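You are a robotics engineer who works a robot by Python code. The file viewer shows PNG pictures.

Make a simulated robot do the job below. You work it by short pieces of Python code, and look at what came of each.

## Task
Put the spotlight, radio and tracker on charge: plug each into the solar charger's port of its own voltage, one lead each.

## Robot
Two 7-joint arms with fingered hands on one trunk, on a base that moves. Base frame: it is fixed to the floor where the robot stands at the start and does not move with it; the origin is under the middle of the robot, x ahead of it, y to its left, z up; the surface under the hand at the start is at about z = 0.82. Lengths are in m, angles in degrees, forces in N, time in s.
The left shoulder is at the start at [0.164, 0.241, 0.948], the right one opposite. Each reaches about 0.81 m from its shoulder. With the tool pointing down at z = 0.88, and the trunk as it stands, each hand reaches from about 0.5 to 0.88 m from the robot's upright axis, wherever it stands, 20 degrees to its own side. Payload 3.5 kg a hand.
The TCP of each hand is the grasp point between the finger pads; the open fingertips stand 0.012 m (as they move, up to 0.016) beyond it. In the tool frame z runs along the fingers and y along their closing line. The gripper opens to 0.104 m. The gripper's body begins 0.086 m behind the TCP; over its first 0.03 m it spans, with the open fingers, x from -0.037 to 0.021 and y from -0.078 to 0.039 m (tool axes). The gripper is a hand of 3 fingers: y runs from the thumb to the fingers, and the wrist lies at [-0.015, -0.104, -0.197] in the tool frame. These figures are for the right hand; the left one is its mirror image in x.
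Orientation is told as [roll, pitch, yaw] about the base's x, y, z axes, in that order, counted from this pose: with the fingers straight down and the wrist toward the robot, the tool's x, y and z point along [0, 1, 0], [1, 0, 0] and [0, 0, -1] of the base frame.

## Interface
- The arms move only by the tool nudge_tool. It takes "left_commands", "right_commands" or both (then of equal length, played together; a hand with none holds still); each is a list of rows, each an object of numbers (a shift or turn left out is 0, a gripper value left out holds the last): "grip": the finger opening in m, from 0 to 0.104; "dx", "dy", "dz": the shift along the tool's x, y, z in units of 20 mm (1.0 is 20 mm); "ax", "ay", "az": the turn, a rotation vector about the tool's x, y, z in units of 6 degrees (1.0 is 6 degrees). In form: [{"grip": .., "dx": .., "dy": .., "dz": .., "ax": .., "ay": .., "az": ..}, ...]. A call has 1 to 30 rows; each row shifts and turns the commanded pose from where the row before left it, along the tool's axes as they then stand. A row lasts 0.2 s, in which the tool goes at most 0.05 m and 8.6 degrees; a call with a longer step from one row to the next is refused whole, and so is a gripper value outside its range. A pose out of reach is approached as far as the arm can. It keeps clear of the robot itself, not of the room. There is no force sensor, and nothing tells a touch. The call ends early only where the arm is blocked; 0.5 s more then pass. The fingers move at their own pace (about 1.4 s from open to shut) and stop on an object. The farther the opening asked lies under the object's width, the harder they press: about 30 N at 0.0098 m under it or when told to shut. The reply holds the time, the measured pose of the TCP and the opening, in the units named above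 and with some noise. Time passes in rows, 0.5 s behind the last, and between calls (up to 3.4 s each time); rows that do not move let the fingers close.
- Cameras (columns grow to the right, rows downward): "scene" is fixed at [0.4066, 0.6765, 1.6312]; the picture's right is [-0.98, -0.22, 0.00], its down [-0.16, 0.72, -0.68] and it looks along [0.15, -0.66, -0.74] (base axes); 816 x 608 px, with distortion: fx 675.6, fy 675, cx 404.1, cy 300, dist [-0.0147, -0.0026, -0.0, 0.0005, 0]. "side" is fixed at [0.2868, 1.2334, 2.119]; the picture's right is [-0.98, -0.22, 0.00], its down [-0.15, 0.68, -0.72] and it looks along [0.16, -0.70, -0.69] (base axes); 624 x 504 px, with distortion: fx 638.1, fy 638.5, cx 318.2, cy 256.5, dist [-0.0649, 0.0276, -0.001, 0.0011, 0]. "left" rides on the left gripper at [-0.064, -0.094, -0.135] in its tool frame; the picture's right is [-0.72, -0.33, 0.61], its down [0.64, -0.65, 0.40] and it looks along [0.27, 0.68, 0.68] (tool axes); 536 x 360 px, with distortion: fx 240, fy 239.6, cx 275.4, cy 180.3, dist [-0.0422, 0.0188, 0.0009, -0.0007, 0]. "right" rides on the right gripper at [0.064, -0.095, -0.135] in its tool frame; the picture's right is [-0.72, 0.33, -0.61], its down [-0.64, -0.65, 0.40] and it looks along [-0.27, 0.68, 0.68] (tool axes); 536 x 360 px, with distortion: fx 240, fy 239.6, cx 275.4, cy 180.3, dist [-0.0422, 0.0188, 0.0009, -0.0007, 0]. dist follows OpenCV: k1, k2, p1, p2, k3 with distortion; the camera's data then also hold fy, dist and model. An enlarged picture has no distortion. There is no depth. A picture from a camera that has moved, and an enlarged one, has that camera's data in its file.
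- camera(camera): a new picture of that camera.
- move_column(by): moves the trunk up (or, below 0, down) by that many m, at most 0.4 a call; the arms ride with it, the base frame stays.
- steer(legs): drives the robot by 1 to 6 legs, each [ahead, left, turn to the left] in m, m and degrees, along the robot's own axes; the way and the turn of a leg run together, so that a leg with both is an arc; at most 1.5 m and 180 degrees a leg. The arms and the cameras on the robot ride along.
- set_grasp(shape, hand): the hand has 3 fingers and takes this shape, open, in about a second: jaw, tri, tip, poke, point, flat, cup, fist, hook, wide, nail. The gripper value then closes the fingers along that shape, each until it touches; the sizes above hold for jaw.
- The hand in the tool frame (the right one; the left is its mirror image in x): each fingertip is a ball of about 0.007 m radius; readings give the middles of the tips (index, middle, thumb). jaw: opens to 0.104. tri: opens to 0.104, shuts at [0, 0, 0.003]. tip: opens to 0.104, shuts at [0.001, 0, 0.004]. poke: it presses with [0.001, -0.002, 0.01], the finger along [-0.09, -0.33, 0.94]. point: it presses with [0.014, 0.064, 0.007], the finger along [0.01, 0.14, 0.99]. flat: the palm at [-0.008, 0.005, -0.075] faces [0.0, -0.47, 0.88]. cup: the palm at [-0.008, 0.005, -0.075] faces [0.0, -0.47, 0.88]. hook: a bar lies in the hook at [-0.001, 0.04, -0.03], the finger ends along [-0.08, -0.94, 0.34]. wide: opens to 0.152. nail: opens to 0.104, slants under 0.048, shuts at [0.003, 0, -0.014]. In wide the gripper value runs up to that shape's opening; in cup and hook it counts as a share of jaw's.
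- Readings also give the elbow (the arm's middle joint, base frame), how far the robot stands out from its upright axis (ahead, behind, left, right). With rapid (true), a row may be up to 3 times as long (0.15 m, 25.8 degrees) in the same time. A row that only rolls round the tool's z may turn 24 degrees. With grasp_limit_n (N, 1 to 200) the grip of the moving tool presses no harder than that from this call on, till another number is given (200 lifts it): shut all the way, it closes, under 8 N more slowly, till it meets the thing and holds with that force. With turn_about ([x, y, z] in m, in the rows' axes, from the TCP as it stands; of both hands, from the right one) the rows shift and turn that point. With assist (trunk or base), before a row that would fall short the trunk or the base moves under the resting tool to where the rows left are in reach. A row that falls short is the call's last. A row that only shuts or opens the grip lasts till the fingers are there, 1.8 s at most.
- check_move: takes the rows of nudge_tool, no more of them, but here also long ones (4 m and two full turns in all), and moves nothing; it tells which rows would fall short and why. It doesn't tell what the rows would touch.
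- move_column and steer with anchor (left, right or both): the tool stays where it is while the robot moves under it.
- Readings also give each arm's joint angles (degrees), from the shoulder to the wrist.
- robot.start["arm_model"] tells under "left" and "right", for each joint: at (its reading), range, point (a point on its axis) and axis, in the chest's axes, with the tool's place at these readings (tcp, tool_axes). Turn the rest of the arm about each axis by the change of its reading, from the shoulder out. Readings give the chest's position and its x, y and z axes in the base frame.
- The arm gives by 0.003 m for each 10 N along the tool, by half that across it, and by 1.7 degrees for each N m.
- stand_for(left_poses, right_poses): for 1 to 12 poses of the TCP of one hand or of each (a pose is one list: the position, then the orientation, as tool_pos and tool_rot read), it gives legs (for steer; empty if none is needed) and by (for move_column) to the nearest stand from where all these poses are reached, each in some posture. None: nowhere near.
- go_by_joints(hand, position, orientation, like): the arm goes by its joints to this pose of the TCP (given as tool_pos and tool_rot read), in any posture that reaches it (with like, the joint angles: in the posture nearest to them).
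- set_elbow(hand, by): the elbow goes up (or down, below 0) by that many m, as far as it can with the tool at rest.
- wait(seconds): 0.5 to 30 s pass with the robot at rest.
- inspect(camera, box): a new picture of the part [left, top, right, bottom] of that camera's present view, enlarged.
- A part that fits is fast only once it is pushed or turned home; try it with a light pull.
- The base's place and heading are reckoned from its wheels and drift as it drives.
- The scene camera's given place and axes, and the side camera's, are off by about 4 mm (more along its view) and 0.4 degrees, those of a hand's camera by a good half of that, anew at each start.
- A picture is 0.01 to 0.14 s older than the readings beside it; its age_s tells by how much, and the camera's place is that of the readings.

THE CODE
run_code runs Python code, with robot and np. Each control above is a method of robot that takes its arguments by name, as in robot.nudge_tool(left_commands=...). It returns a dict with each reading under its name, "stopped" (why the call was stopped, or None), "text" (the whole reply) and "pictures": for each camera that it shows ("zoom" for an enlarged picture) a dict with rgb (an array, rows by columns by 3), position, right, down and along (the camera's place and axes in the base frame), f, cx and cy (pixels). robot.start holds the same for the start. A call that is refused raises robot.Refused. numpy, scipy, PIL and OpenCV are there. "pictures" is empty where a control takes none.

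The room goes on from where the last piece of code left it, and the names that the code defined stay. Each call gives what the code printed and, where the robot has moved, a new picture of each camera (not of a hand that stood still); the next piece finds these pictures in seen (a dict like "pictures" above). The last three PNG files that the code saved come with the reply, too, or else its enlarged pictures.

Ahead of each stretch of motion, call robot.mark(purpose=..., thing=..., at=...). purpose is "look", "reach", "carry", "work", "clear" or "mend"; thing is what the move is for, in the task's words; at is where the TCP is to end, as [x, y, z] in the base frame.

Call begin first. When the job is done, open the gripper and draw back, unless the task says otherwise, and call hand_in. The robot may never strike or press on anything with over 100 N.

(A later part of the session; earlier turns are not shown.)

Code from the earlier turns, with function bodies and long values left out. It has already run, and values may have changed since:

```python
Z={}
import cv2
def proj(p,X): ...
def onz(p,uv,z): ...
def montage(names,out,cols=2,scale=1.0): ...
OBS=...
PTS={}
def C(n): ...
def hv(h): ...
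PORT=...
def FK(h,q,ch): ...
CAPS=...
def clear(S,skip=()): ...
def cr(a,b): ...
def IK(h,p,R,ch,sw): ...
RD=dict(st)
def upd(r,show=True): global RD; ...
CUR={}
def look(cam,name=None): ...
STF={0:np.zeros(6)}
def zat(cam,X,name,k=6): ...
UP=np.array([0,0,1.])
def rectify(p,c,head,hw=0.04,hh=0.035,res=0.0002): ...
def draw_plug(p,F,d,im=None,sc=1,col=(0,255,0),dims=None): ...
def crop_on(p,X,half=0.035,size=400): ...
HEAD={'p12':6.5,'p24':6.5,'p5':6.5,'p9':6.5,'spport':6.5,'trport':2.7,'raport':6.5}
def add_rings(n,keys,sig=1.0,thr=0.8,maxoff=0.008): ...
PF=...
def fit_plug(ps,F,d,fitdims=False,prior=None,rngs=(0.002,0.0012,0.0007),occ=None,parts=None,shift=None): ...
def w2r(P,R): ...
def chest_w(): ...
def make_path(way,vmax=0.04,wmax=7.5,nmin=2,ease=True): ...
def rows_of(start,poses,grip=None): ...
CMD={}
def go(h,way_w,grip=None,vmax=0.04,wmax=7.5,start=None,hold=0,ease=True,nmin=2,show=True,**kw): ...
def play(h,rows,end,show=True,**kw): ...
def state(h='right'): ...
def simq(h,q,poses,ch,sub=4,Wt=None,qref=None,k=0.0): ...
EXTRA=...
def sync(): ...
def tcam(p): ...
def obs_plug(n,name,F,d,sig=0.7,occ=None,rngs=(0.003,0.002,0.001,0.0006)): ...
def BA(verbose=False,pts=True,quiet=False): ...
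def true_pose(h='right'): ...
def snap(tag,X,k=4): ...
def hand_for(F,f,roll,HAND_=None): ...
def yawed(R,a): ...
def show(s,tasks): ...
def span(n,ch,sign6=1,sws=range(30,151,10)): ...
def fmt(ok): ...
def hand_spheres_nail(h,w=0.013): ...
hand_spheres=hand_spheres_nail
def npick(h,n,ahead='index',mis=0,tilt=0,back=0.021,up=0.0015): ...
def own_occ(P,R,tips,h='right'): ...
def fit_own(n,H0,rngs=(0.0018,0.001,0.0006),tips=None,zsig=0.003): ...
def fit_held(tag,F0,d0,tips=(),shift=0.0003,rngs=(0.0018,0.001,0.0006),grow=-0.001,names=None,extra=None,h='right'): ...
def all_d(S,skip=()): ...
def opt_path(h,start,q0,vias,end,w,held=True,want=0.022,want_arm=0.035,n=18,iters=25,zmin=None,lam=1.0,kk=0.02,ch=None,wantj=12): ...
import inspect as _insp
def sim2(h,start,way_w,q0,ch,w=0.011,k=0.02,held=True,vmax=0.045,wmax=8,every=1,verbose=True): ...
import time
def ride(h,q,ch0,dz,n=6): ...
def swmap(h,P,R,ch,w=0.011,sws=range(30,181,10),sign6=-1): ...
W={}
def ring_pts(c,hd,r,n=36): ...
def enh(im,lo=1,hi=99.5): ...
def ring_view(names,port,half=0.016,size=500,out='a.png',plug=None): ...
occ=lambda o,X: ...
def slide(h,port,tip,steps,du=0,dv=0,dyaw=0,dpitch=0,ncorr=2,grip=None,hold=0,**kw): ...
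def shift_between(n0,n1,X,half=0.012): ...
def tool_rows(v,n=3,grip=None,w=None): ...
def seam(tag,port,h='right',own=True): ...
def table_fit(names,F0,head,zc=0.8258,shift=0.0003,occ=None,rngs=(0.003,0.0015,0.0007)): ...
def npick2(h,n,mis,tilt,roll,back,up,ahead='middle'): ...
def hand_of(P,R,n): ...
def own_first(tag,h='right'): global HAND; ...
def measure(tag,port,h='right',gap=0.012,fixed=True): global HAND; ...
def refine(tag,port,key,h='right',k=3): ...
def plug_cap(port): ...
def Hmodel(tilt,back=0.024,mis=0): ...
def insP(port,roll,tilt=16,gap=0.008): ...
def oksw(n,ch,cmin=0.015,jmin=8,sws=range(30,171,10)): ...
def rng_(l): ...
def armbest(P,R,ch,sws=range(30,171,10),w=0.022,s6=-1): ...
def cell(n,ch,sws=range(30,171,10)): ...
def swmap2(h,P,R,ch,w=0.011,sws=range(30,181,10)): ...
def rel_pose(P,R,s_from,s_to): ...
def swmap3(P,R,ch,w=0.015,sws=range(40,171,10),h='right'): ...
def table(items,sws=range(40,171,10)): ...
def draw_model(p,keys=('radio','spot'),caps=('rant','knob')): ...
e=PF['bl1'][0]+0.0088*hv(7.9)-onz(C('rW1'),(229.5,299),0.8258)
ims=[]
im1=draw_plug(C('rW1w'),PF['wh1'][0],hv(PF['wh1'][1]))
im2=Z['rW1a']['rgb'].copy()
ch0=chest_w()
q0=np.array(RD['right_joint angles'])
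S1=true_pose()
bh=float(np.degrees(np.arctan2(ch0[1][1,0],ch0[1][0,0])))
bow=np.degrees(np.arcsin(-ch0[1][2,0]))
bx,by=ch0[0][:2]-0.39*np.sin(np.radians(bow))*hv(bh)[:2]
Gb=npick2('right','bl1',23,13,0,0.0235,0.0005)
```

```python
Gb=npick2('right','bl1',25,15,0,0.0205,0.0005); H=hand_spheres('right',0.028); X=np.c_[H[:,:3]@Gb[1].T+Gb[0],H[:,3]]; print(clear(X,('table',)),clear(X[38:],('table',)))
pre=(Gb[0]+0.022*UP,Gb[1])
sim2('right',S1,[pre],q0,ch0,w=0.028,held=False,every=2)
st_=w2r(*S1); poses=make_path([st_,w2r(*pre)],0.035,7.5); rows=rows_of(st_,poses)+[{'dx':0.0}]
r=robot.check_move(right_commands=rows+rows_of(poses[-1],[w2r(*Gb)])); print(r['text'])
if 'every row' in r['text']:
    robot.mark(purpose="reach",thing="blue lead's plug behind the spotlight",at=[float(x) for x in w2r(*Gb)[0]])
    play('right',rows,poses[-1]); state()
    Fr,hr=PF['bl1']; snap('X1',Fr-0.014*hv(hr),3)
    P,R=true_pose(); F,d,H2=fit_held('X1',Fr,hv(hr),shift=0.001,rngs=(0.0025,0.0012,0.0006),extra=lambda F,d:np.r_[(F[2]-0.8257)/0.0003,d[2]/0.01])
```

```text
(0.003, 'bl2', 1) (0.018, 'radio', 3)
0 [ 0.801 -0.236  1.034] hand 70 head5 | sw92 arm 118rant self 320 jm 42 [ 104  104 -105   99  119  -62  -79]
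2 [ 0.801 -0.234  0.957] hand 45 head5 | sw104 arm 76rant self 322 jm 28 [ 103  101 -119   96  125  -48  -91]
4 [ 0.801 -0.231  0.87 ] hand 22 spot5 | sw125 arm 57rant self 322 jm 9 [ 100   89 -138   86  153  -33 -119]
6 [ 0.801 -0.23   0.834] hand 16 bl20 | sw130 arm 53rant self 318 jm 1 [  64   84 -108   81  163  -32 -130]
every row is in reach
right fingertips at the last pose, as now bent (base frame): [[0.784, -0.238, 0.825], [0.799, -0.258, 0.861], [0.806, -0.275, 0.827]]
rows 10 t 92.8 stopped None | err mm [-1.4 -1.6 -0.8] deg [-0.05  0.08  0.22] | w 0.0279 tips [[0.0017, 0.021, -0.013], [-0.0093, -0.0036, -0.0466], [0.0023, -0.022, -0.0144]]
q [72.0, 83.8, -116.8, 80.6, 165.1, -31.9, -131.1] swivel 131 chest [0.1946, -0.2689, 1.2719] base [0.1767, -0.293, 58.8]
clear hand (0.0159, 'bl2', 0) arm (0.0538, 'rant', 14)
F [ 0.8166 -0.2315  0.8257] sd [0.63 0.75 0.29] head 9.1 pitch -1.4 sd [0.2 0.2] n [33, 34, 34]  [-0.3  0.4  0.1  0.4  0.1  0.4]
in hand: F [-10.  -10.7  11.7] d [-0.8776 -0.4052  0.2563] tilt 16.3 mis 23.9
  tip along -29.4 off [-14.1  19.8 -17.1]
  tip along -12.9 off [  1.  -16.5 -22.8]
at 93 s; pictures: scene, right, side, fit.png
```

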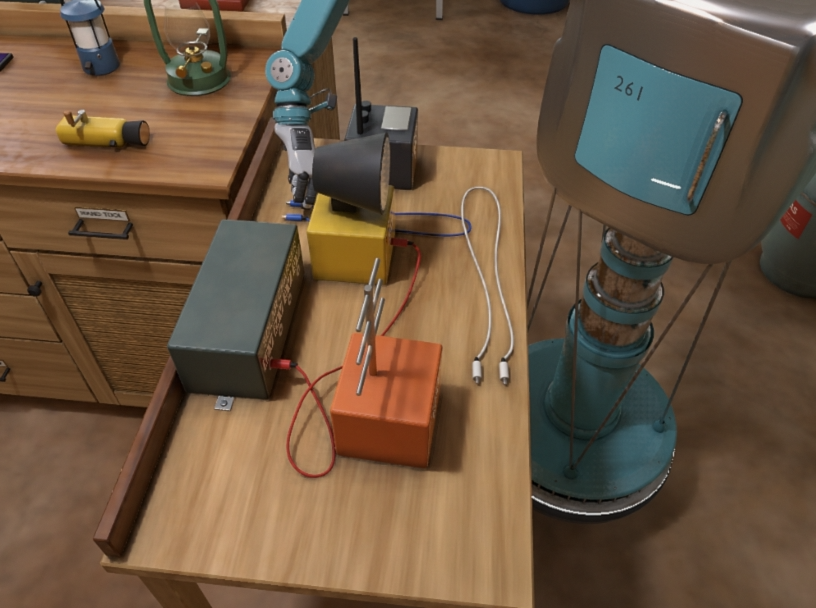

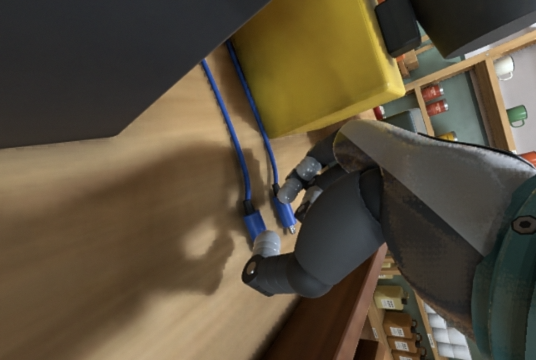

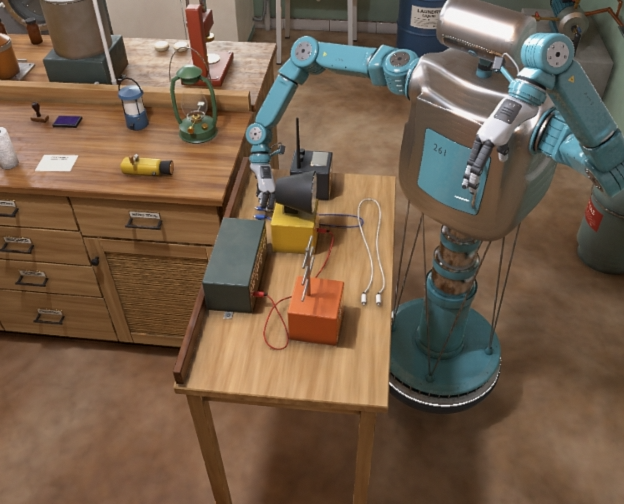

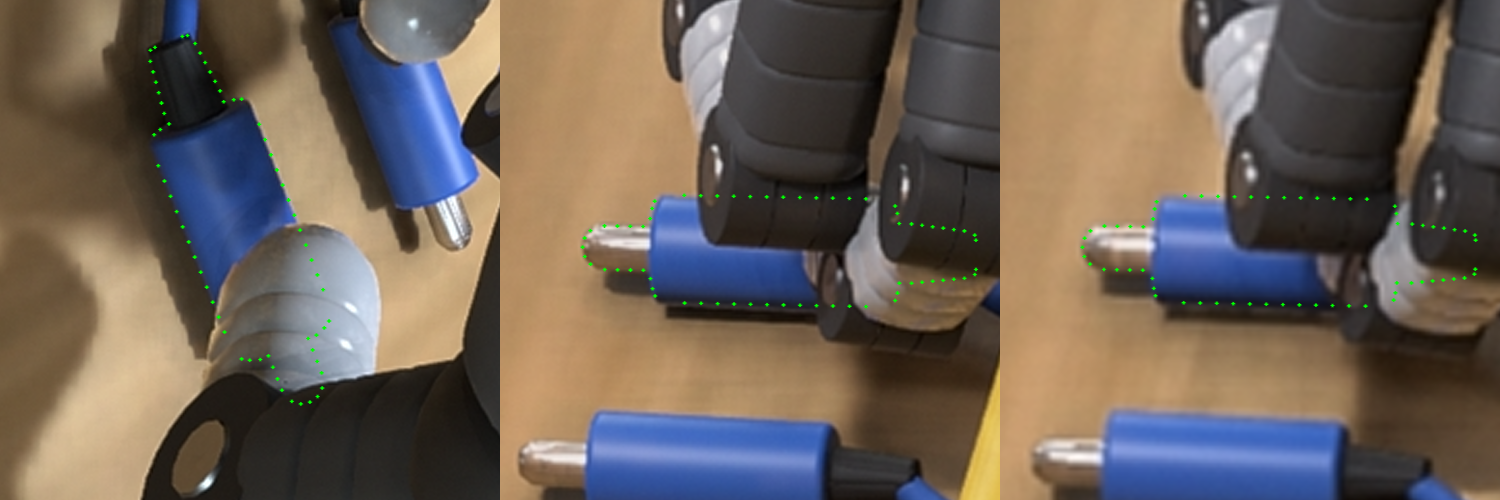

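```python
cam=C('rX1'); e=-0.0003*cam['right']+0.0004*cam['down']; P,R=true_pose()
go('right',[(Gb[0]-e-0.0008*UP,Gb[1])],start=w2r(P,R),vmax=0.011,hold=1)
snap('X2',Fr-0.014*hv(hr),3); state()
P,R=true_pose(); F,d,H2=fit_held('X2',Fr,hv(hr),shift=0.001,rngs=(0.0025,0.0012,0.0006),extra=lambda F,d:np.r_[(F[2]-0.8257)/0.0003,d[2]/0.01])
def tips_on(F,d):
    P,R=true_pose(); l=cr(UP,d); l/=np.linalg.norm(l)
    for t in RD['right_fingertips'][::2]: v=P+R@np.array(t)-F; print('  along %.1f left %.1f up %.1f'%(v@d*1000,v@l*1000,v[2]*1000))
tips_on(F,d)
```

```text
rows 6 t 94.0 stopped None | err mm [ 1.8 -1.1  1.7] deg [ 0.21 -0.35 -0.18] | w 0.0288 tips [[0.0017, 0.0209, -0.0141], [-0.0093, -0.0036, -0.0466], [0.0023, -0.022, -0.0144]]
q [49.9, 81.5, -95.2, 77.0, 165.0, -31.8, -132.9] swivel 130 chest [0.1928, -0.2691, 1.2725] base [0.1767, -0.293, 58.8]
clear hand (0.0045, 'bl2', 2) arm (0.0517, 'rant', 14)
F [ 0.817  -0.2323  0.8257] sd [0.6  0.54 0.28] head 7.7 pitch 0.0 sd [0.1 0.1] n [49, 27, 31]  [-0.6 -0.  -0.1 -0.1 -0.1 -0.1]
in hand: F [-14.2  -9.1  -7.4] d [-0.8758 -0.419   0.2395] tilt 15.3 mis 24.8
  tip along -28.1 off [-8.7 18.2  0.1]
  tip along -10.7 off [  7.1 -17.4  -4.4]
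  along -28.1 left 20.1 up 2.2
  along -10.7 left -19.1 up 2.4
at 94 s; pictures: scene, right, side, fit.png
```

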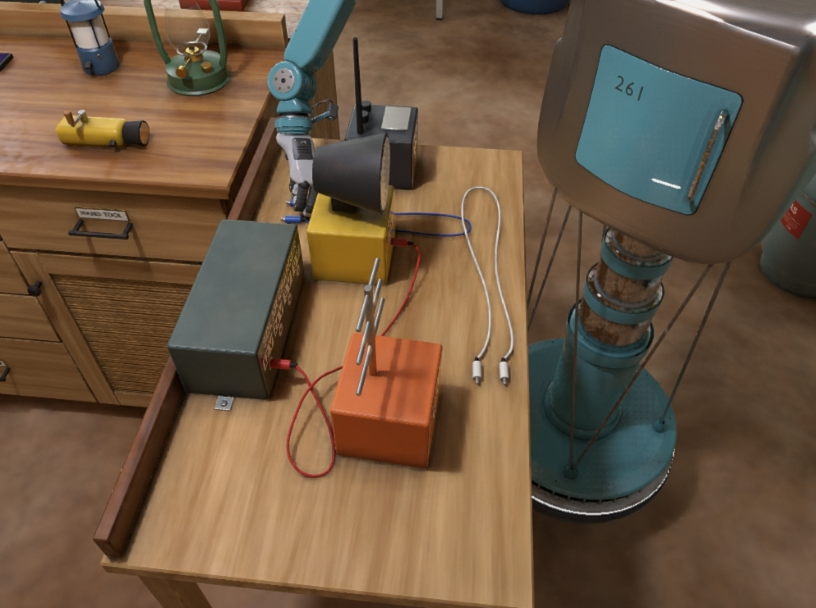

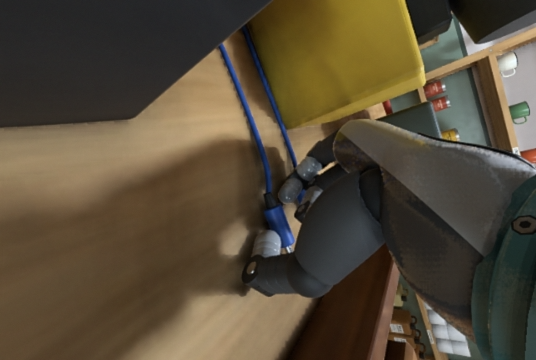

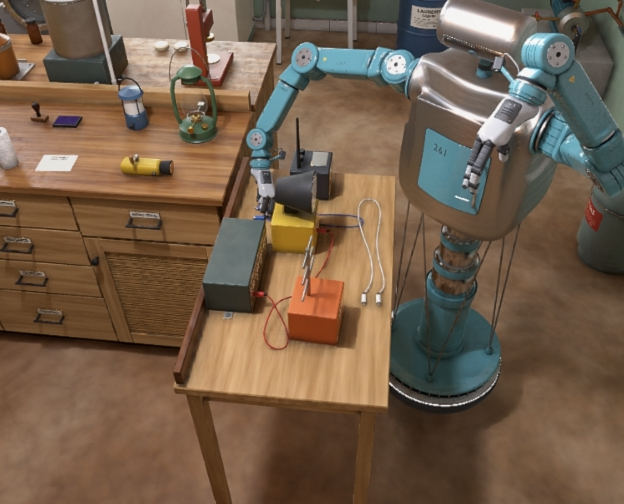

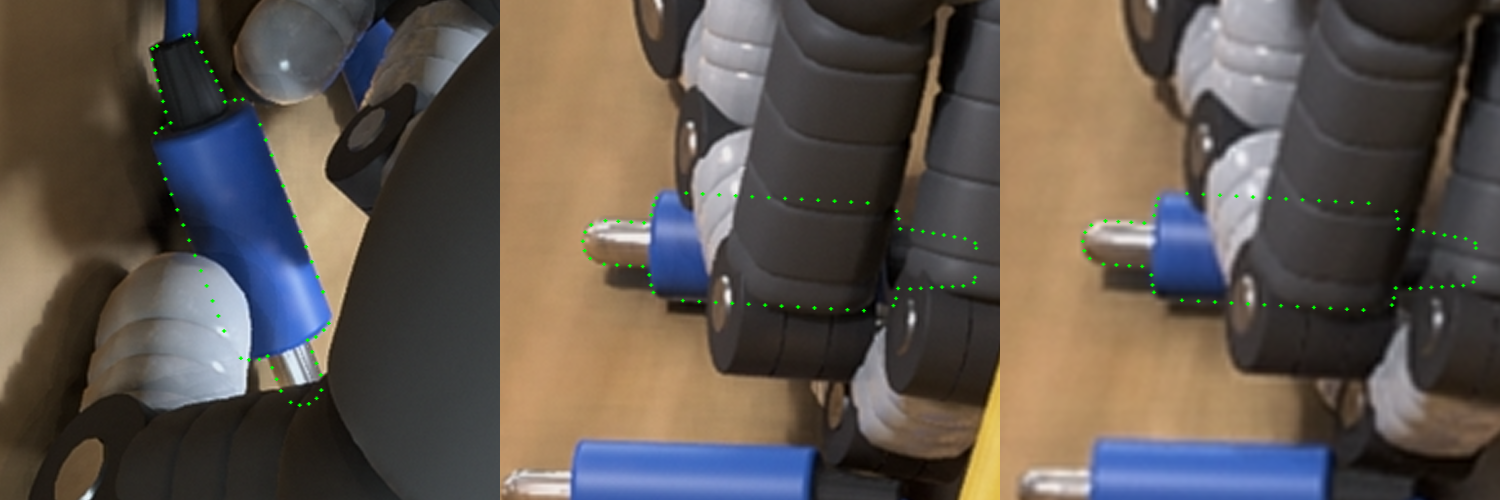

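```python
play('right',[{'grip':0.0},{'dx':0.0},{'dx':0.0}],CMD['right'],grasp_limit_n=5)
snap('X3',Fr-0.014*hv(hr),3)
montage([Z['rX3']['rgb'],crop_on(C('sX3'),Fr-0.011*hv(hr),0.03,500)['rgb']],'a.png')
```

```text
rows 3 t 95.2 stopped None | err mm [-0.9  0.1  3.6] deg [ 0.24 -0.21 -0.38] | w 0.0115 tips [[0.003, 0.0118, -0.0136], [-0.0093, -0.0036, -0.0466], [0.0022, -0.0145, -0.0142]]
q [50.1, 81.5, -95.1, 77.2, 164.8, -31.7, -132.6] swivel 130 chest [0.1926, -0.269, 1.2725] base [0.1767, -0.293, 58.8]
at 95 s; pictures: scene, right, side, a.png
```

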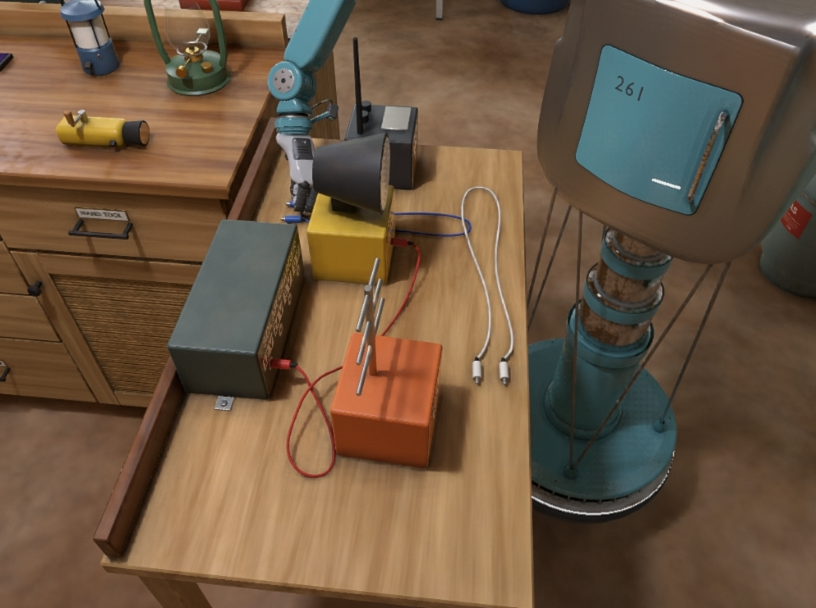

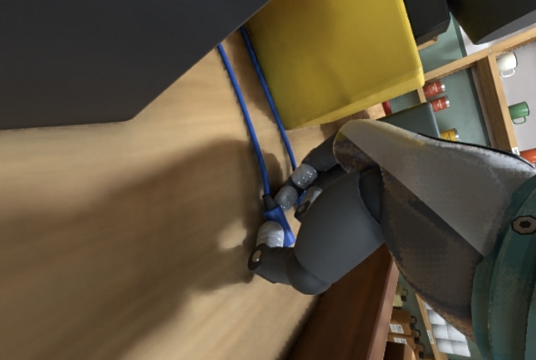

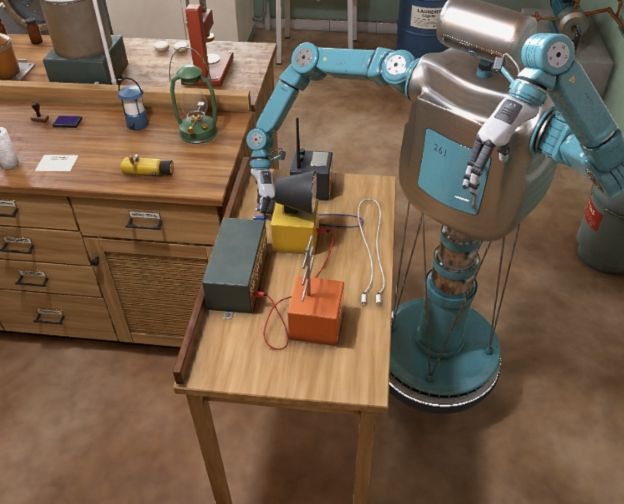

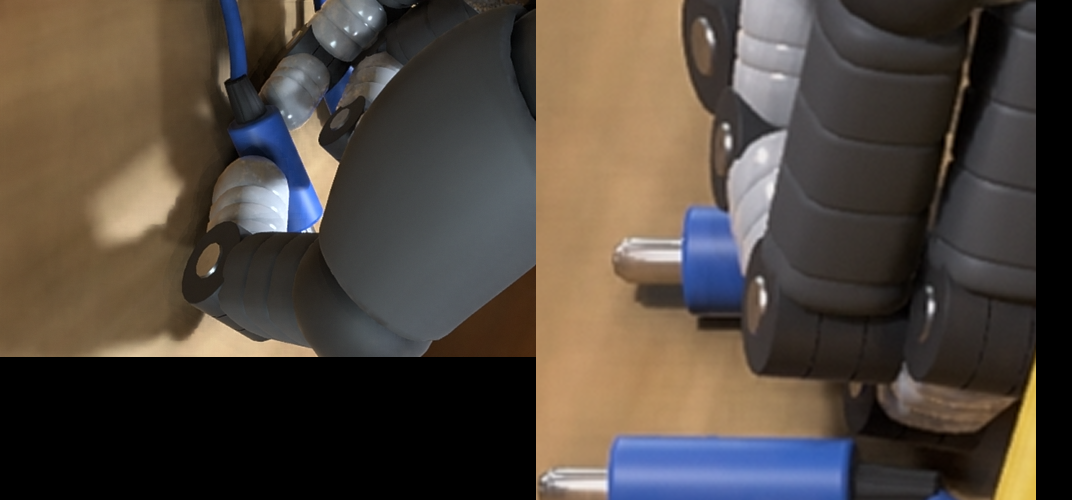

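```python
P,R=true_pose(); F,d,H2=fit_held('X3',Fr+np.array([0.0005,0.0025,0]),hv(11),shift=0.001,rngs=(0.0025,0.0012,0.0006),extra=lambda F,d:np.r_[(F[2]-0.8257)/0.0006,d[2]/0.04]); tips_on(F,d)
```

```text
F [ 0.8162 -0.2284  0.826 ] sd [0.62 0.65 0.52] head 12.7 pitch 0.1 sd [0.2 0.2] n [41, 27, 31]  [-0.2  0.2  0.   0.2  0.1  0.2]
in hand: F [-15.6  -7.4  -6.5] d [-0.908  -0.339   0.2462] tilt 15.2 mis 19.8
  tip along -25.2 off [-4.2 10.7 -0.9]
  tip along -15.7 off [  3.6 -12.4  -3.8]
  along -25.2 left 11.3 up 1.9
  along -15.7 left -13.2 up 2.7
at 95 s; pictures: fit.png
```

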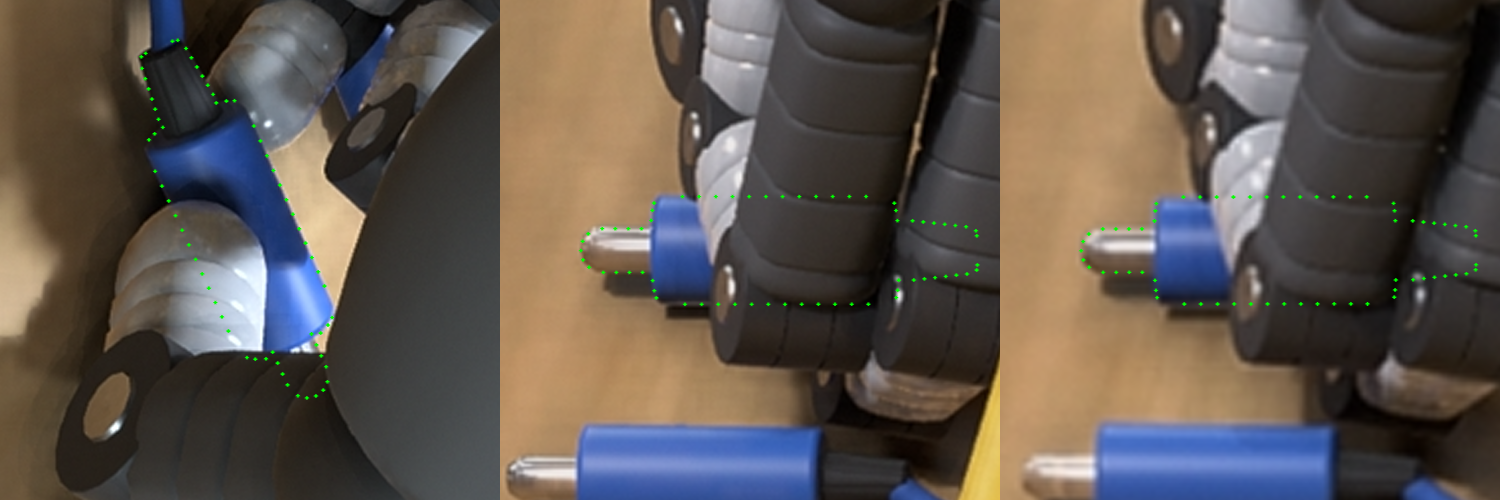

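```python
HAND=H2
zat('scene',PORT['radio'][0],'sRp',6); zat('side',PORT['radio'][0],'dRp',6)
ring_view(['sRp','dRp'],'radio',half=0.022,size=600)
print([k for k in Z if k.startswith('r') and 'rad' in k.lower()], HEAD)
```

```text
['r_radio'] {'p12': 6.5, 'p24': 6.5, 'p5': 6.5, 'p9': 6.5, 'spport': 6.5, 'trport': 2.7, 'raport': 6.5}
at 95 s; pictures: a.png
```

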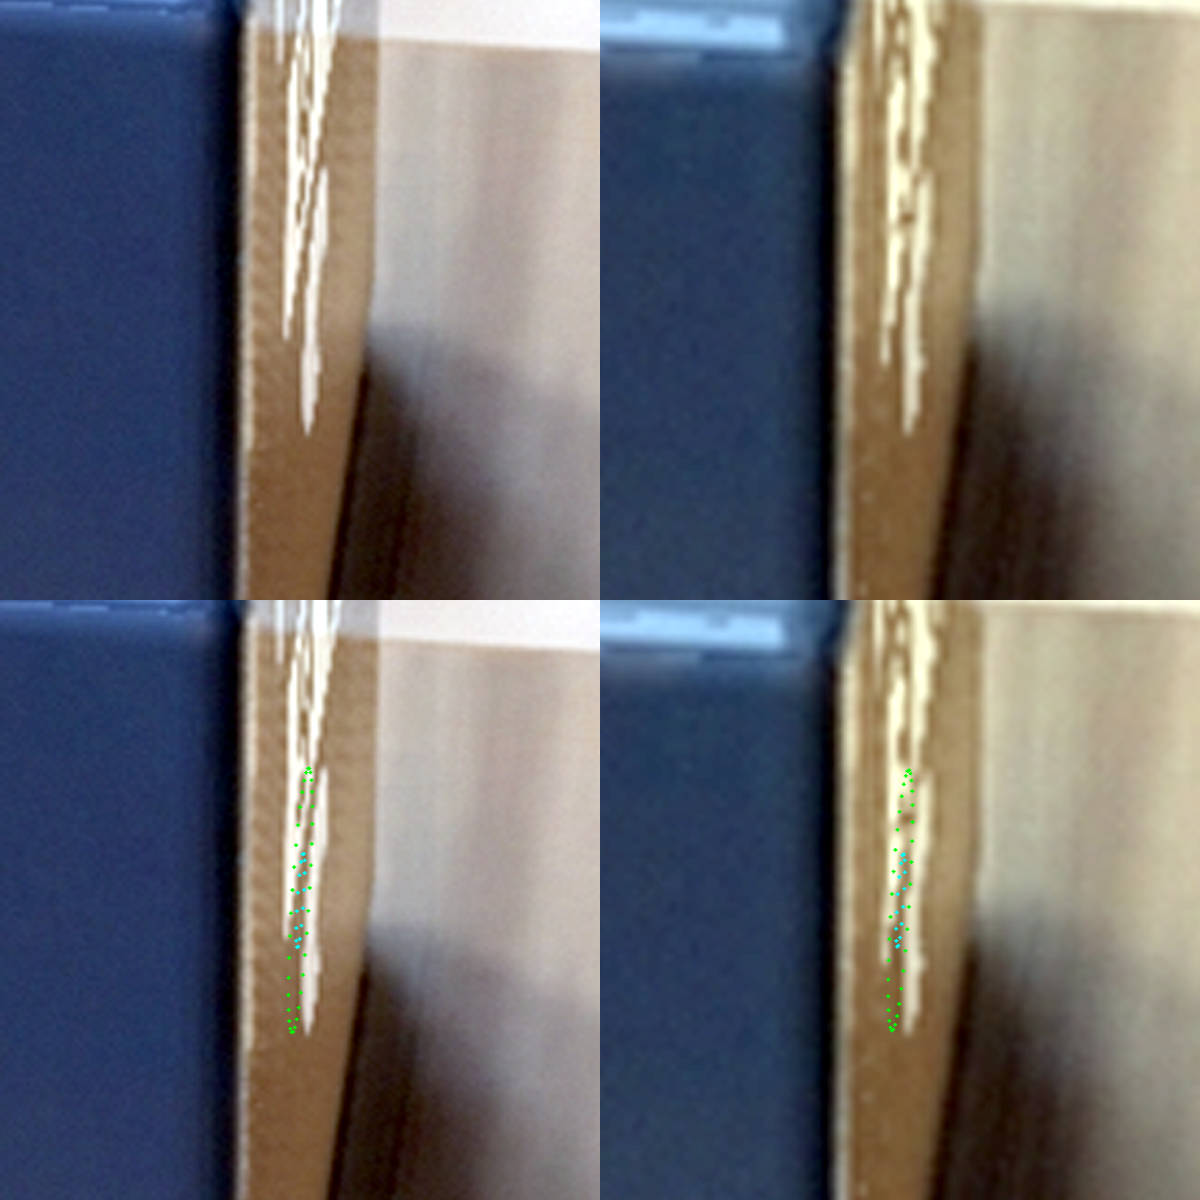

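```python
c0=PORT['radio'][0].copy(); PTS['raport']=c0.copy(); OBS['raport']=[]
for n,uv in(('sRp',(316,301)),('dRp',(317,303))):
    q=crop_on(C(n),c0,0.022,600); X=onz(q,uv,c0[2]); OBS['raport'].append((n,tuple(proj(C(n),X)),0.8)); print(X)
PTS['raport']=X; add_rings('r_radio',['raport'],1.0)
EXTRA.append(lambda P:np.array([P['raport'][2]-P['p12'][2]])/0.0003)
def sync():
    for k,pk in[('12','p12'),('5','p5'),('9','p9'),('spot','spport'),('tr','trport'),('radio','raport')]: PORT[k]=(PTS[pk],PORT[k][1])
BA(quiet=True); print(PORT['radio'])
montage([crop_on(C('r_radio'),PTS['raport'],0.07,600)['rgb'],rectify(C('r_radio'),PTS['raport'],6.5,0.07,0.07,0.00025)],'a.png')
CAPS.pop('bl2',None)
ch0=chest_w(); q0=np.array(RD['right_joint angles']); S0=true_pose()
L1=(S0[0]+0.035*UP,yawed(S0[1],-4)); qL=simq('right',q0,[L1],ch0)[-1]; print(np.round(qL))
Hb=Hmodel(12,0.0205,14)
for dz in(0.11,0.15):
    q1,ch1=ride('right',qL,ch0,dz); S1=(L1[0]+dz*UP,L1[1]); print(np.round(q1))
    E=hand_for(PORT['radio'][0]-0.03*hv(6.5),hv(6.5),0,Hb)
    vias=[(np.array([0.75,-0.25,1.01]),hand_for(c0,hv(10),15,Hb)[1]),(np.array([0.62,-0.27,0.99]),hand_for(c0,hv(6),15,Hb)[1]),(np.array([0.56,-0.33,0.91]),hand_for(c0,hv(6),6,Hb)[1])]
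    sim2('right',S1,vias+[E],q1,ch1); W[dz]=(S1,q1,ch1,vias,E)
```

```text
[ 0.6126 -0.3807  0.8613]
[ 0.6125 -0.3805  0.8613]
r_radio raport [172.  233.3] 0.97 (np.float64(-1.31), np.float64(1.32))
stand 1 [-0.01  8.73 -0.28  0.    0.    0.97] sd [1.   0.97 0.56 0.04 0.05 0.12]
stand 2 [-4.62 17.25 -0.14 -0.   -0.    1.46] sd [1.04 1.33 0.64 0.05 0.05 0.14]
cost 29.2 dof 175
('wh1tip', 'd_ant', array([-0.05,  0.76]))
('bolt', 'd_ch', array([-0.26,  0.64]))
(array([ 0.6127, -0.3805,  0.8613]), 6.5)
[  55.   87.  -95.   86.  157.  -28. -121.]
[  54.   83.  -97.   81.  153.  -30. -116.]
0 [ 0.798 -0.231  0.967] hand 39 rant41 | sw122 arm 76rant self 318 jm 18 [  57   84  -98   83  146  -29 -108]
1 [ 0.787 -0.237  0.985] hand 26 rant41 | sw117 arm 81rant self 320 jm 40 [  64   87 -100   90  124  -31  -84]
2 [ 0.762 -0.246  1.007] hand 35 rant41 | sw112 arm 88rant self 322 jm 43 [ 68  90 -99 101 101 -39 -58]
3 [ 0.719 -0.255  1.008] hand 28 rant38 | sw112 arm 75rant self 285 jm 32 [  67   94 -101  112   87  -36  -42]
4 [ 0.675 -0.26   1.003] hand 21 head5 | sw114 arm 63rant self 240 jm 23 [  66   95 -103  121   73  -34  -25]
5 [ 0.632 -0.267  0.994] hand 19 head5 | sw116 arm 66rant self 200 jm 15 [  65   95 -108  129   56  -34   -8]
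6 [ 0.596 -0.283  0.974] hand 46 head17 | sw123 arm 72rant self 177 jm 11 [  63   95 -115  133   36  -30    8]
7 [ 0.571 -0.304  0.944] hand 30 radio43 | sw136 arm 83rant self 156 jm 12 [  62   93 -127  132    4  -24   34]
8 [ 0.56 -0.33  0.91] hand 23 radio43 | sw156 arm 108rant self 156 jm 9 [  61   89 -138  126  -40  -23   74]
9 [ 0.561 -0.359  0.876] hand 25 radio43 | sw176 arm 104radio self 179 jm 6 [  53   83 -141  116  -72  -30  105]
10 [ 0.565 -0.377  0.857] hand 23 radio43 | sw-173 arm 87radio self 199 jm 4 [  48   79 -143  109  -82  -37  117]
11 [ 0.567 -0.383  0.85 ] hand 22 radio43 | sw-169 arm 83radio self 206 jm 3 [  48   77 -144  106  -84  -40  120]
[  54.   83.  -97.   81.  153.  -30. -116.]
0 [ 0.798 -0.231  1.002] hand 43 rant41 | sw122 arm 91rant self 317 jm 17 [  56   84  -98   83  147  -29 -109]
1 [ 0.787 -0.237  1.006] hand 37 rant41 | sw120 arm 95rant self 318 jm 36 [  62   85 -102   88  128  -29  -89]
2 [ 0.762 -0.247  1.01 ] hand 37 rant41 | sw117 arm 90rant self 319 jm 43 [  67   86 -104   96  103  -32  -61]
3 [ 0.719 -0.255  1.008] hand 28 rant38 | sw118 arm 75rant self 284 jm 37 [  66   89 -106  107   86  -30  -41]
4 [ 0.675 -0.26   1.003] hand 21 head5 | sw119 arm 64rant self 240 jm 28 [  65   90 -109  116   67  -28  -21]
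5 [ 0.632 -0.267  0.994] hand 19 head5 | sw122 arm 68rant self 200 jm 21 [  63   90 -112  123   46  -28    0]
6 [ 0.596 -0.283  0.974] hand 46 head17 | sw129 arm 75rant self 177 jm 17 [  58   88 -117  127   23  -26   21]
7 [ 0.571 -0.304  0.944] hand 30 radio43 | sw143 arm 89rant self 166 jm 20 [  49   85 -119  124  -12  -23   52]
8 [ 0.56 -0.33  0.91] hand 23 radio43 | sw160 arm 111rant self 172 jm 27 [  36   82 -117  117  -48  -25   84]
9 [ 0.561 -0.359  0.876] hand 25 radio43 | sw176 arm 103radio self 200 jm 30 [  28   77 -117  107  -75  -31  109]
10 [ 0.565 -0.377  0.856] hand 23 radio43 | sw-175 arm 88radio self 221 jm 28 [  25   74 -119   99  -85  -36  120]
11 [ 0.567 -0.383  0.85 ] hand 22 radio43 | sw-171 arm 84radio self 229 jm 26 [  25   73 -121   97  -88  -38  124]
at 95 s; pictures: a.png
```

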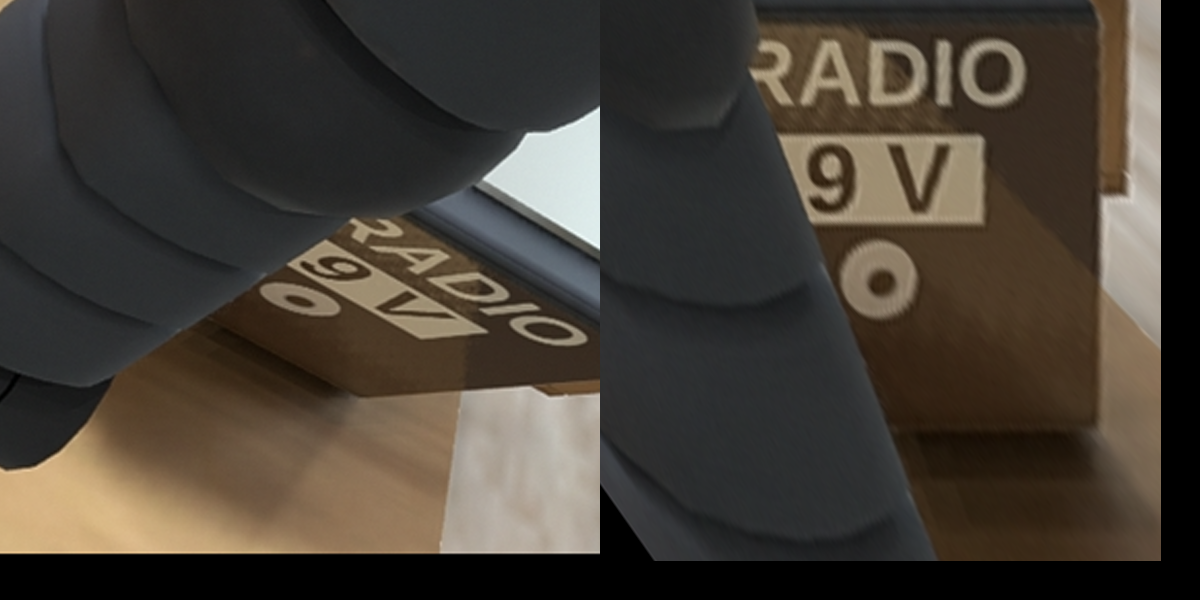

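```python
E=W[0.15][4]
robot.mark(purpose="carry",thing="blue lead's plug to the radio's port",at=[float(x) for x in w2r(*E)[0]])
go('right',[(S0[0]+0.038*UP,L1[1])],start=w2r(*S0),vmax=0.014,ease=False,nmin=3,grasp_limit_n=3)
upd(robot.move_column(by=0.15),False); CMD.pop('right',None); print(RD['time_s'],RD['stopped'],RD['right_tool_pos'],RD['right_joint angles'],RD['chest position'],RD['right_gripper_width'],RD['right_fingertips'])
look('right','rightY1'); P,R=true_pose(); snap('Y1',P+R@(HAND[0]-0.012*HAND[1]),4); P,R=true_pose()
F,d,H2=fit_held('Y1',P+R@HAND[0],R@HAND[1],shift=0.001,rngs=(0.003,0.002,0.001,0.0006)); tips_on(F,d)
```

```text
rows 3 t 96.2 stopped None | err mm [ 1.8 -1.2 -3.8] deg [-0.13 -0.29  0.37] | w 0.0102 tips [[0.0028, 0.0107, -0.0143], [-0.0093, -0.0047, -0.0531], [0.0034, -0.014, -0.0143]]
q [53.6, 87.7, -94.5, 85.8, 156.4, -28.3, -121.0] swivel 127 chest [0.1932, -0.2691, 1.2724] base [0.1767, -0.293, 58.8]
98.6 None [0.8006, -0.254, 0.9999] [11.5, 82.6, -48.0, 81.6, 140.8, -32.9, -109.1] [0.1818, -0.288, 1.423] 0.0102 [[0.0028, 0.0107, -0.0143], [-0.0093, -0.0047, -0.0531], [0.0034, -0.014, -0.0143]]
F [ 0.8165 -0.2272  1.0122] sd [0.65 0.85 0.84] head 14.4 pitch 4.2 sd [0.3 0.3] n [43, 29, 30]  [ 0.3 -0.2 -0.3  0.7 -0.1  0.9]
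in hand: F [-17.3  -3.6  -6.7] d [-0.9504 -0.2501  0.1847] tilt 11.0 mis 14.5
  tip along -24.1 off [-2.8  8.3 -3.1]
  tip along -18.5 off [  3.1 -15.   -4.2]
  along -24.1 left 8.5 up 1.9
  along -18.5 left -15.5 up 1.9
at 99 s; pictures: scene, right, left, side, fit.png
```

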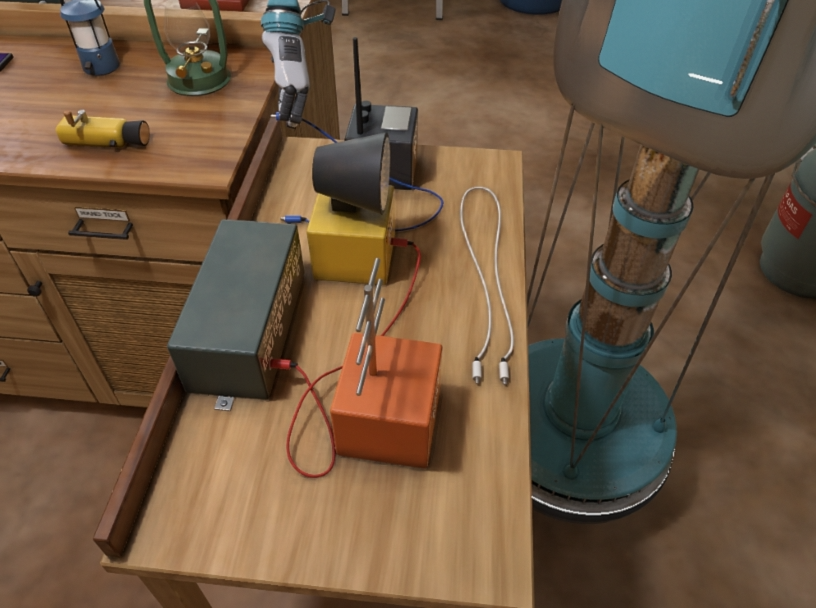

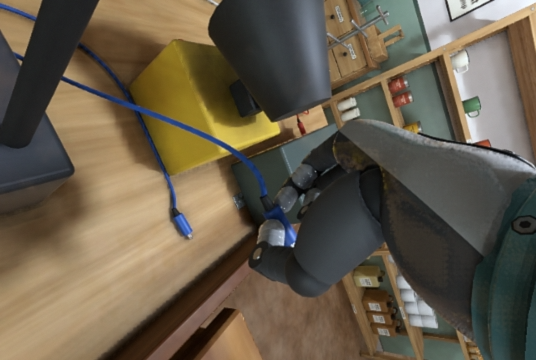

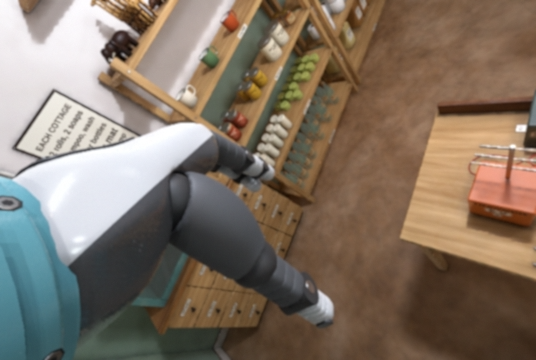

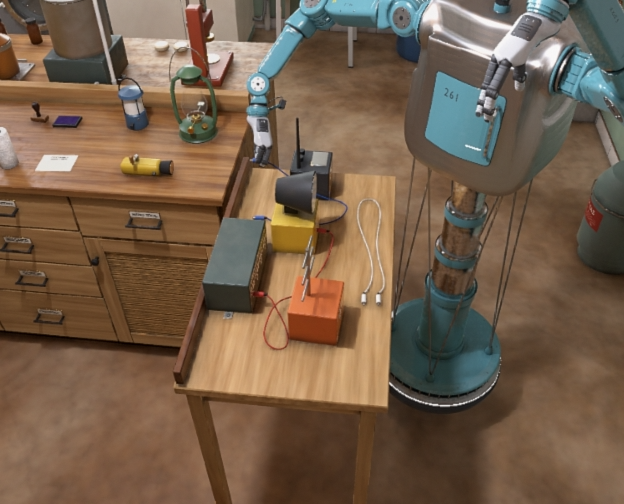

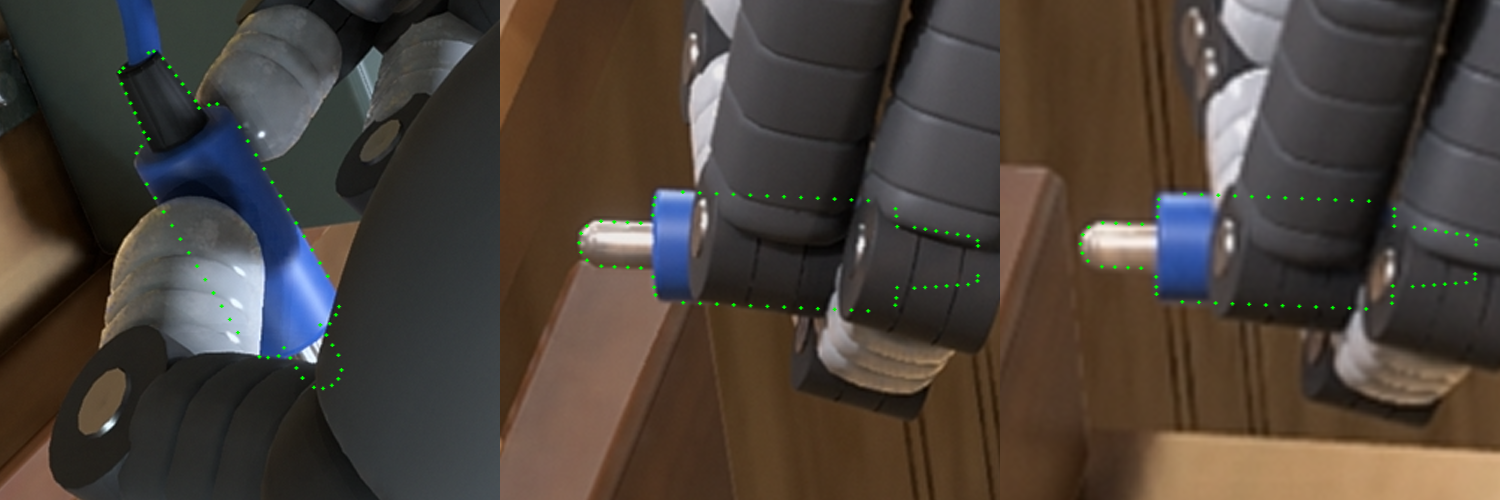

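```python
STAND=3; STF[3]=STF[2].copy()
for k in('scene','side','right'): look(k,k+'Y2')
Xb2=PF['bl2'][0]-0.012*hv(8)+[0,0.003,0]; zat('right',Xb2,'rY2b',6); zat('scene',Xb2,'sY2b',6); zat('side',Xb2,'dY2b',6); zat('right',np.array([0.553,0.2,1.04]),'rY2a',4)
F2,d2,_,qs=fit_plug([C('sY2b'),C('dY2b')],PF['bl2'][0]+[0,0.003,0],hv(8),prior=lambda F,d: np.r_[(F[2]-0.8256)/0.0003,d[2]/0.005],rngs=(0.003,0.0015,0.0007),shift=0.0003); PF['bl2']=(F2,float(np.degrees(np.arctan2(d2[1],d2[0]))))
ims=[obs_plug(pc,'bl2d',F2,hv(PF['bl2'][1]),rngs=(0.005,0.003,0.001,0.0006)) for pc in('sY2b','dY2b','rY2b')]
im2=Z['rY2a']['rgb'].copy()
for k in('mast','antL1','antL2','antL3'):
    uv=proj(C('rY2a'),PTS[k]); print(k,uv); cv2.circle(im2,(int(uv[0]),int(uv[1])),1,(0,255,0),-1)
montage(ims,'a.png',cols=3); montage([im2],'b.png',cols=1,scale=2)
```

```text
F [ 0.8116 -0.1871  0.8256] sd [0.27 0.45 0.3 ] head 12.2 pitch 0.3 sd [0.4 0.4] n [65, 65]  [-0.   0.1  0.  -0.1]
F [ 0.8116 -0.1871  0.8256] sd [0.01 0.01 0.01] head 12.2 pitch 0.1 sd [0.4 0.3] n [65]  [-0.1  0. ]
F [ 0.8116 -0.1871  0.8256] sd [0.01 0.01 0.01] head 12.4 pitch 0.5 sd [0.5 0.4] n [65]  [ 0.1 -0. ]
F [ 0.8116 -0.1871  0.8256] sd [0.01 0.01 0.01] head 11.6 pitch -0.1 sd [0.3 0.5] n [65]  [0.1 0.5]
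mast [357.8495  54.4259]
antL1 [355.1053  95.6437]
antL2 [275.7463 146.6425]
antL3 [206.0052 191.6792]
at 99 s; pictures: a.png, b.png
```

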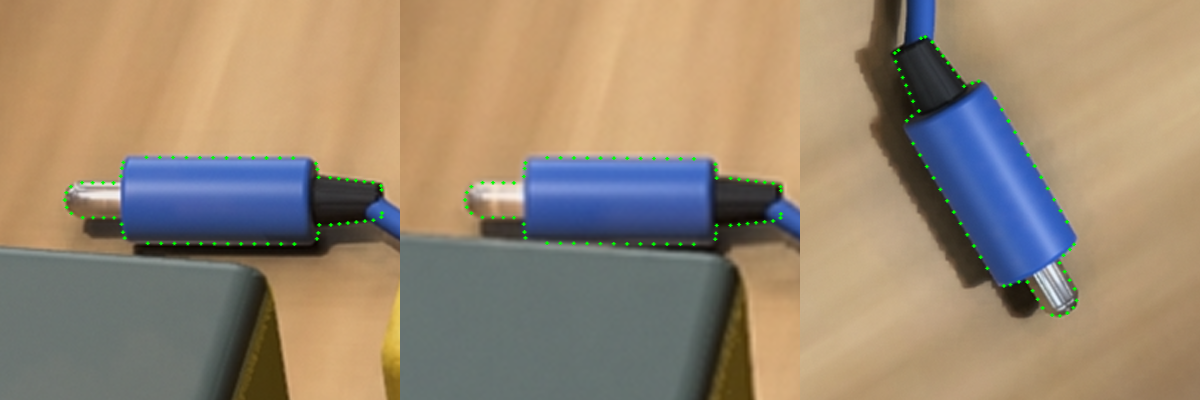

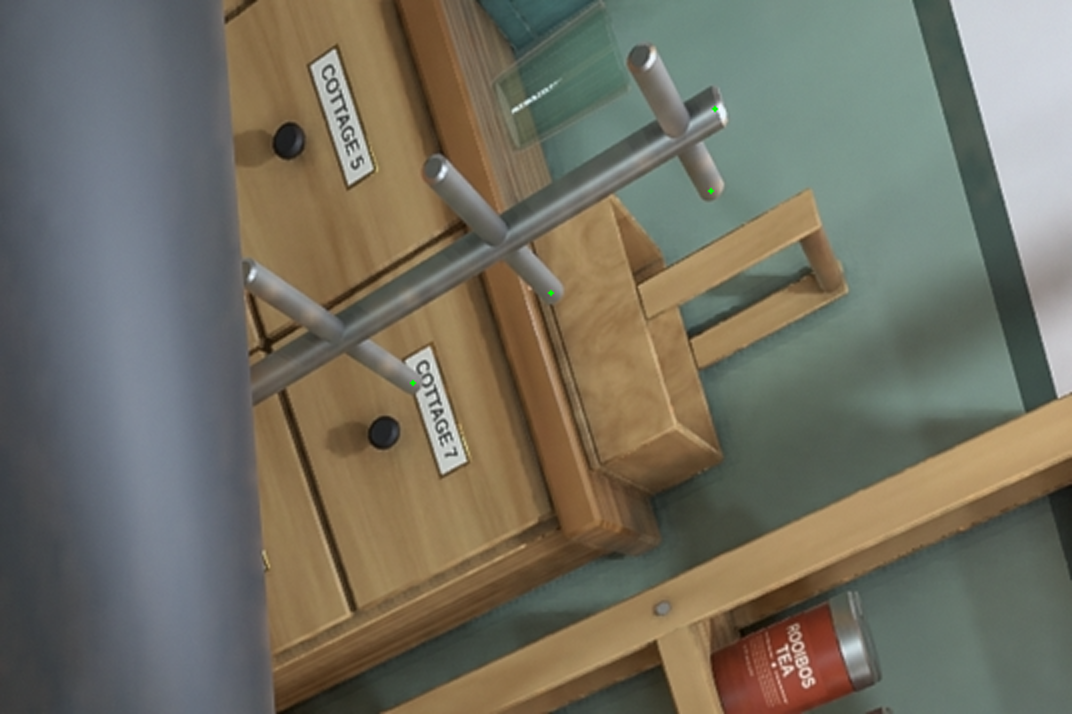

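```python
STAND=2; del STF[3]
for z in list(Z.values())+list(CUR.values()):
    if z.get('stand')==3: z['stand']=2
EXTRA.append(lambda P:np.array([P['bl2d'][2]-P['red1c'][2]])/0.0003)
def centred(h='right',sig=0.0004):
    P,R=true_pose(h); t=np.array(RD[h+'_fingertips']); m=P+R@((t[0]+t[2])/2); y=R[:,1]
    def pr(F,d): v=m-F; e=v-d*(v@d); return np.array([(e@y+0.0002)/sig])
    return pr
P,R=true_pose(); Hg=Hmodel(12,0.021,14)
F,d,H2=fit_held('Y1',P+R@Hg[0],R@Hg[1],shift=0.001,rngs=(0.003,0.002,0.001,0.0006),extra=centred())
HAND=H2; ch0=chest_w(); q0=np.array(RD['right_joint angles']); S1=true_pose()
Hb=Hmodel(10,0.0212,10); E=hand_for(PORT['radio'][0]-0.028*hv(6.5),hv(6.5),0,Hb); vias=W[0.15][3]
t=time.time(); w_=opt_path('right',S1,q0,vias,E,0.011,ch=ch0,wantj=15,want=0.028,want_arm=0.04,iters=15,n=14); print(time.time()-t)
sim2('right',S1,w_,q0,ch0)
```

```text
F [ 0.8169 -0.2286  1.0119] sd [0.68 0.91 0.84] head 14.2 pitch 4.3 sd [0.2 0.2] n [42, 30, 31]  [-0.5  0.5 -0.1  0.1 -0.   0.3]
in hand: F [-16.9  -5.   -6.5] d [-0.9501 -0.2525  0.1833] tilt 10.9 mis 14.6
  tip along -24.1 off [-3.2  9.6 -3.3]
  tip along -18.5 off [  2.8 -13.7  -4.4]
19.234578847885132
0 [ 0.795 -0.232  1.006] hand 43 rant41 | sw117 arm 94rant self 318 jm 28 [  14   84  -50   85  136  -31 -102]
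1 [ 0.771 -0.235  1.017] hand 36 rant41 | sw117 arm 92rant self 321 jm 46 [ 17  88 -54  95 118 -28 -80]
2 [ 0.731 -0.243  1.023] hand 38 head5 | sw119 arm 85rant self 298 jm 37 [ 18  91 -57 107  96 -26 -53]
3 [ 0.692 -0.255  1.017] hand 28 rant38 | sw122 arm 75rant self 260 jm 29 [ 18  93 -60 115  78 -24 -33]
4 [ 0.655 -0.271  1.007] hand 27 head5 | sw125 arm 69rant self 228 jm 22 [ 18  94 -66 122  58 -23 -13]
5 [ 0.621 -0.289  0.992] hand 43 head5 | sw130 arm 70rant self 203 jm 18 [ 18  93 -73 126  37 -23   7]
6 [ 0.59  -0.305  0.971] hand 49 radio44 | sw137 arm 79rant self 175 jm 16 [ 18  91 -81 128  11 -23  30]
7 [ 0.563 -0.321  0.944] hand 30 radio43 | sw148 arm 100rant self 158 jm 18 [ 15  88 -87 126 -18 -24  54]
8 [ 0.556 -0.343  0.91 ] hand 27 radio43 | sw162 arm 118rant self 171 jm 26 [  8  83 -89 118 -48 -24  82]
9 [ 0.558 -0.366  0.876] hand 28 radio43 | sw174 arm 107radio self 199 jm 37 [  3  79 -89 107 -75 -27 107]
10 [ 0.565 -0.379  0.856] hand 22 radio43 | sw180 arm 90radio self 222 jm 44 [  3  76 -92 100 -88 -31 122]
11 [ 0.568 -0.383  0.85 ] hand 20 radio43 | sw-178 arm 85radio self 230 jm 46 [  4  75 -94  97 -92 -32 126]
at 99 s; pictures: fit.png
```

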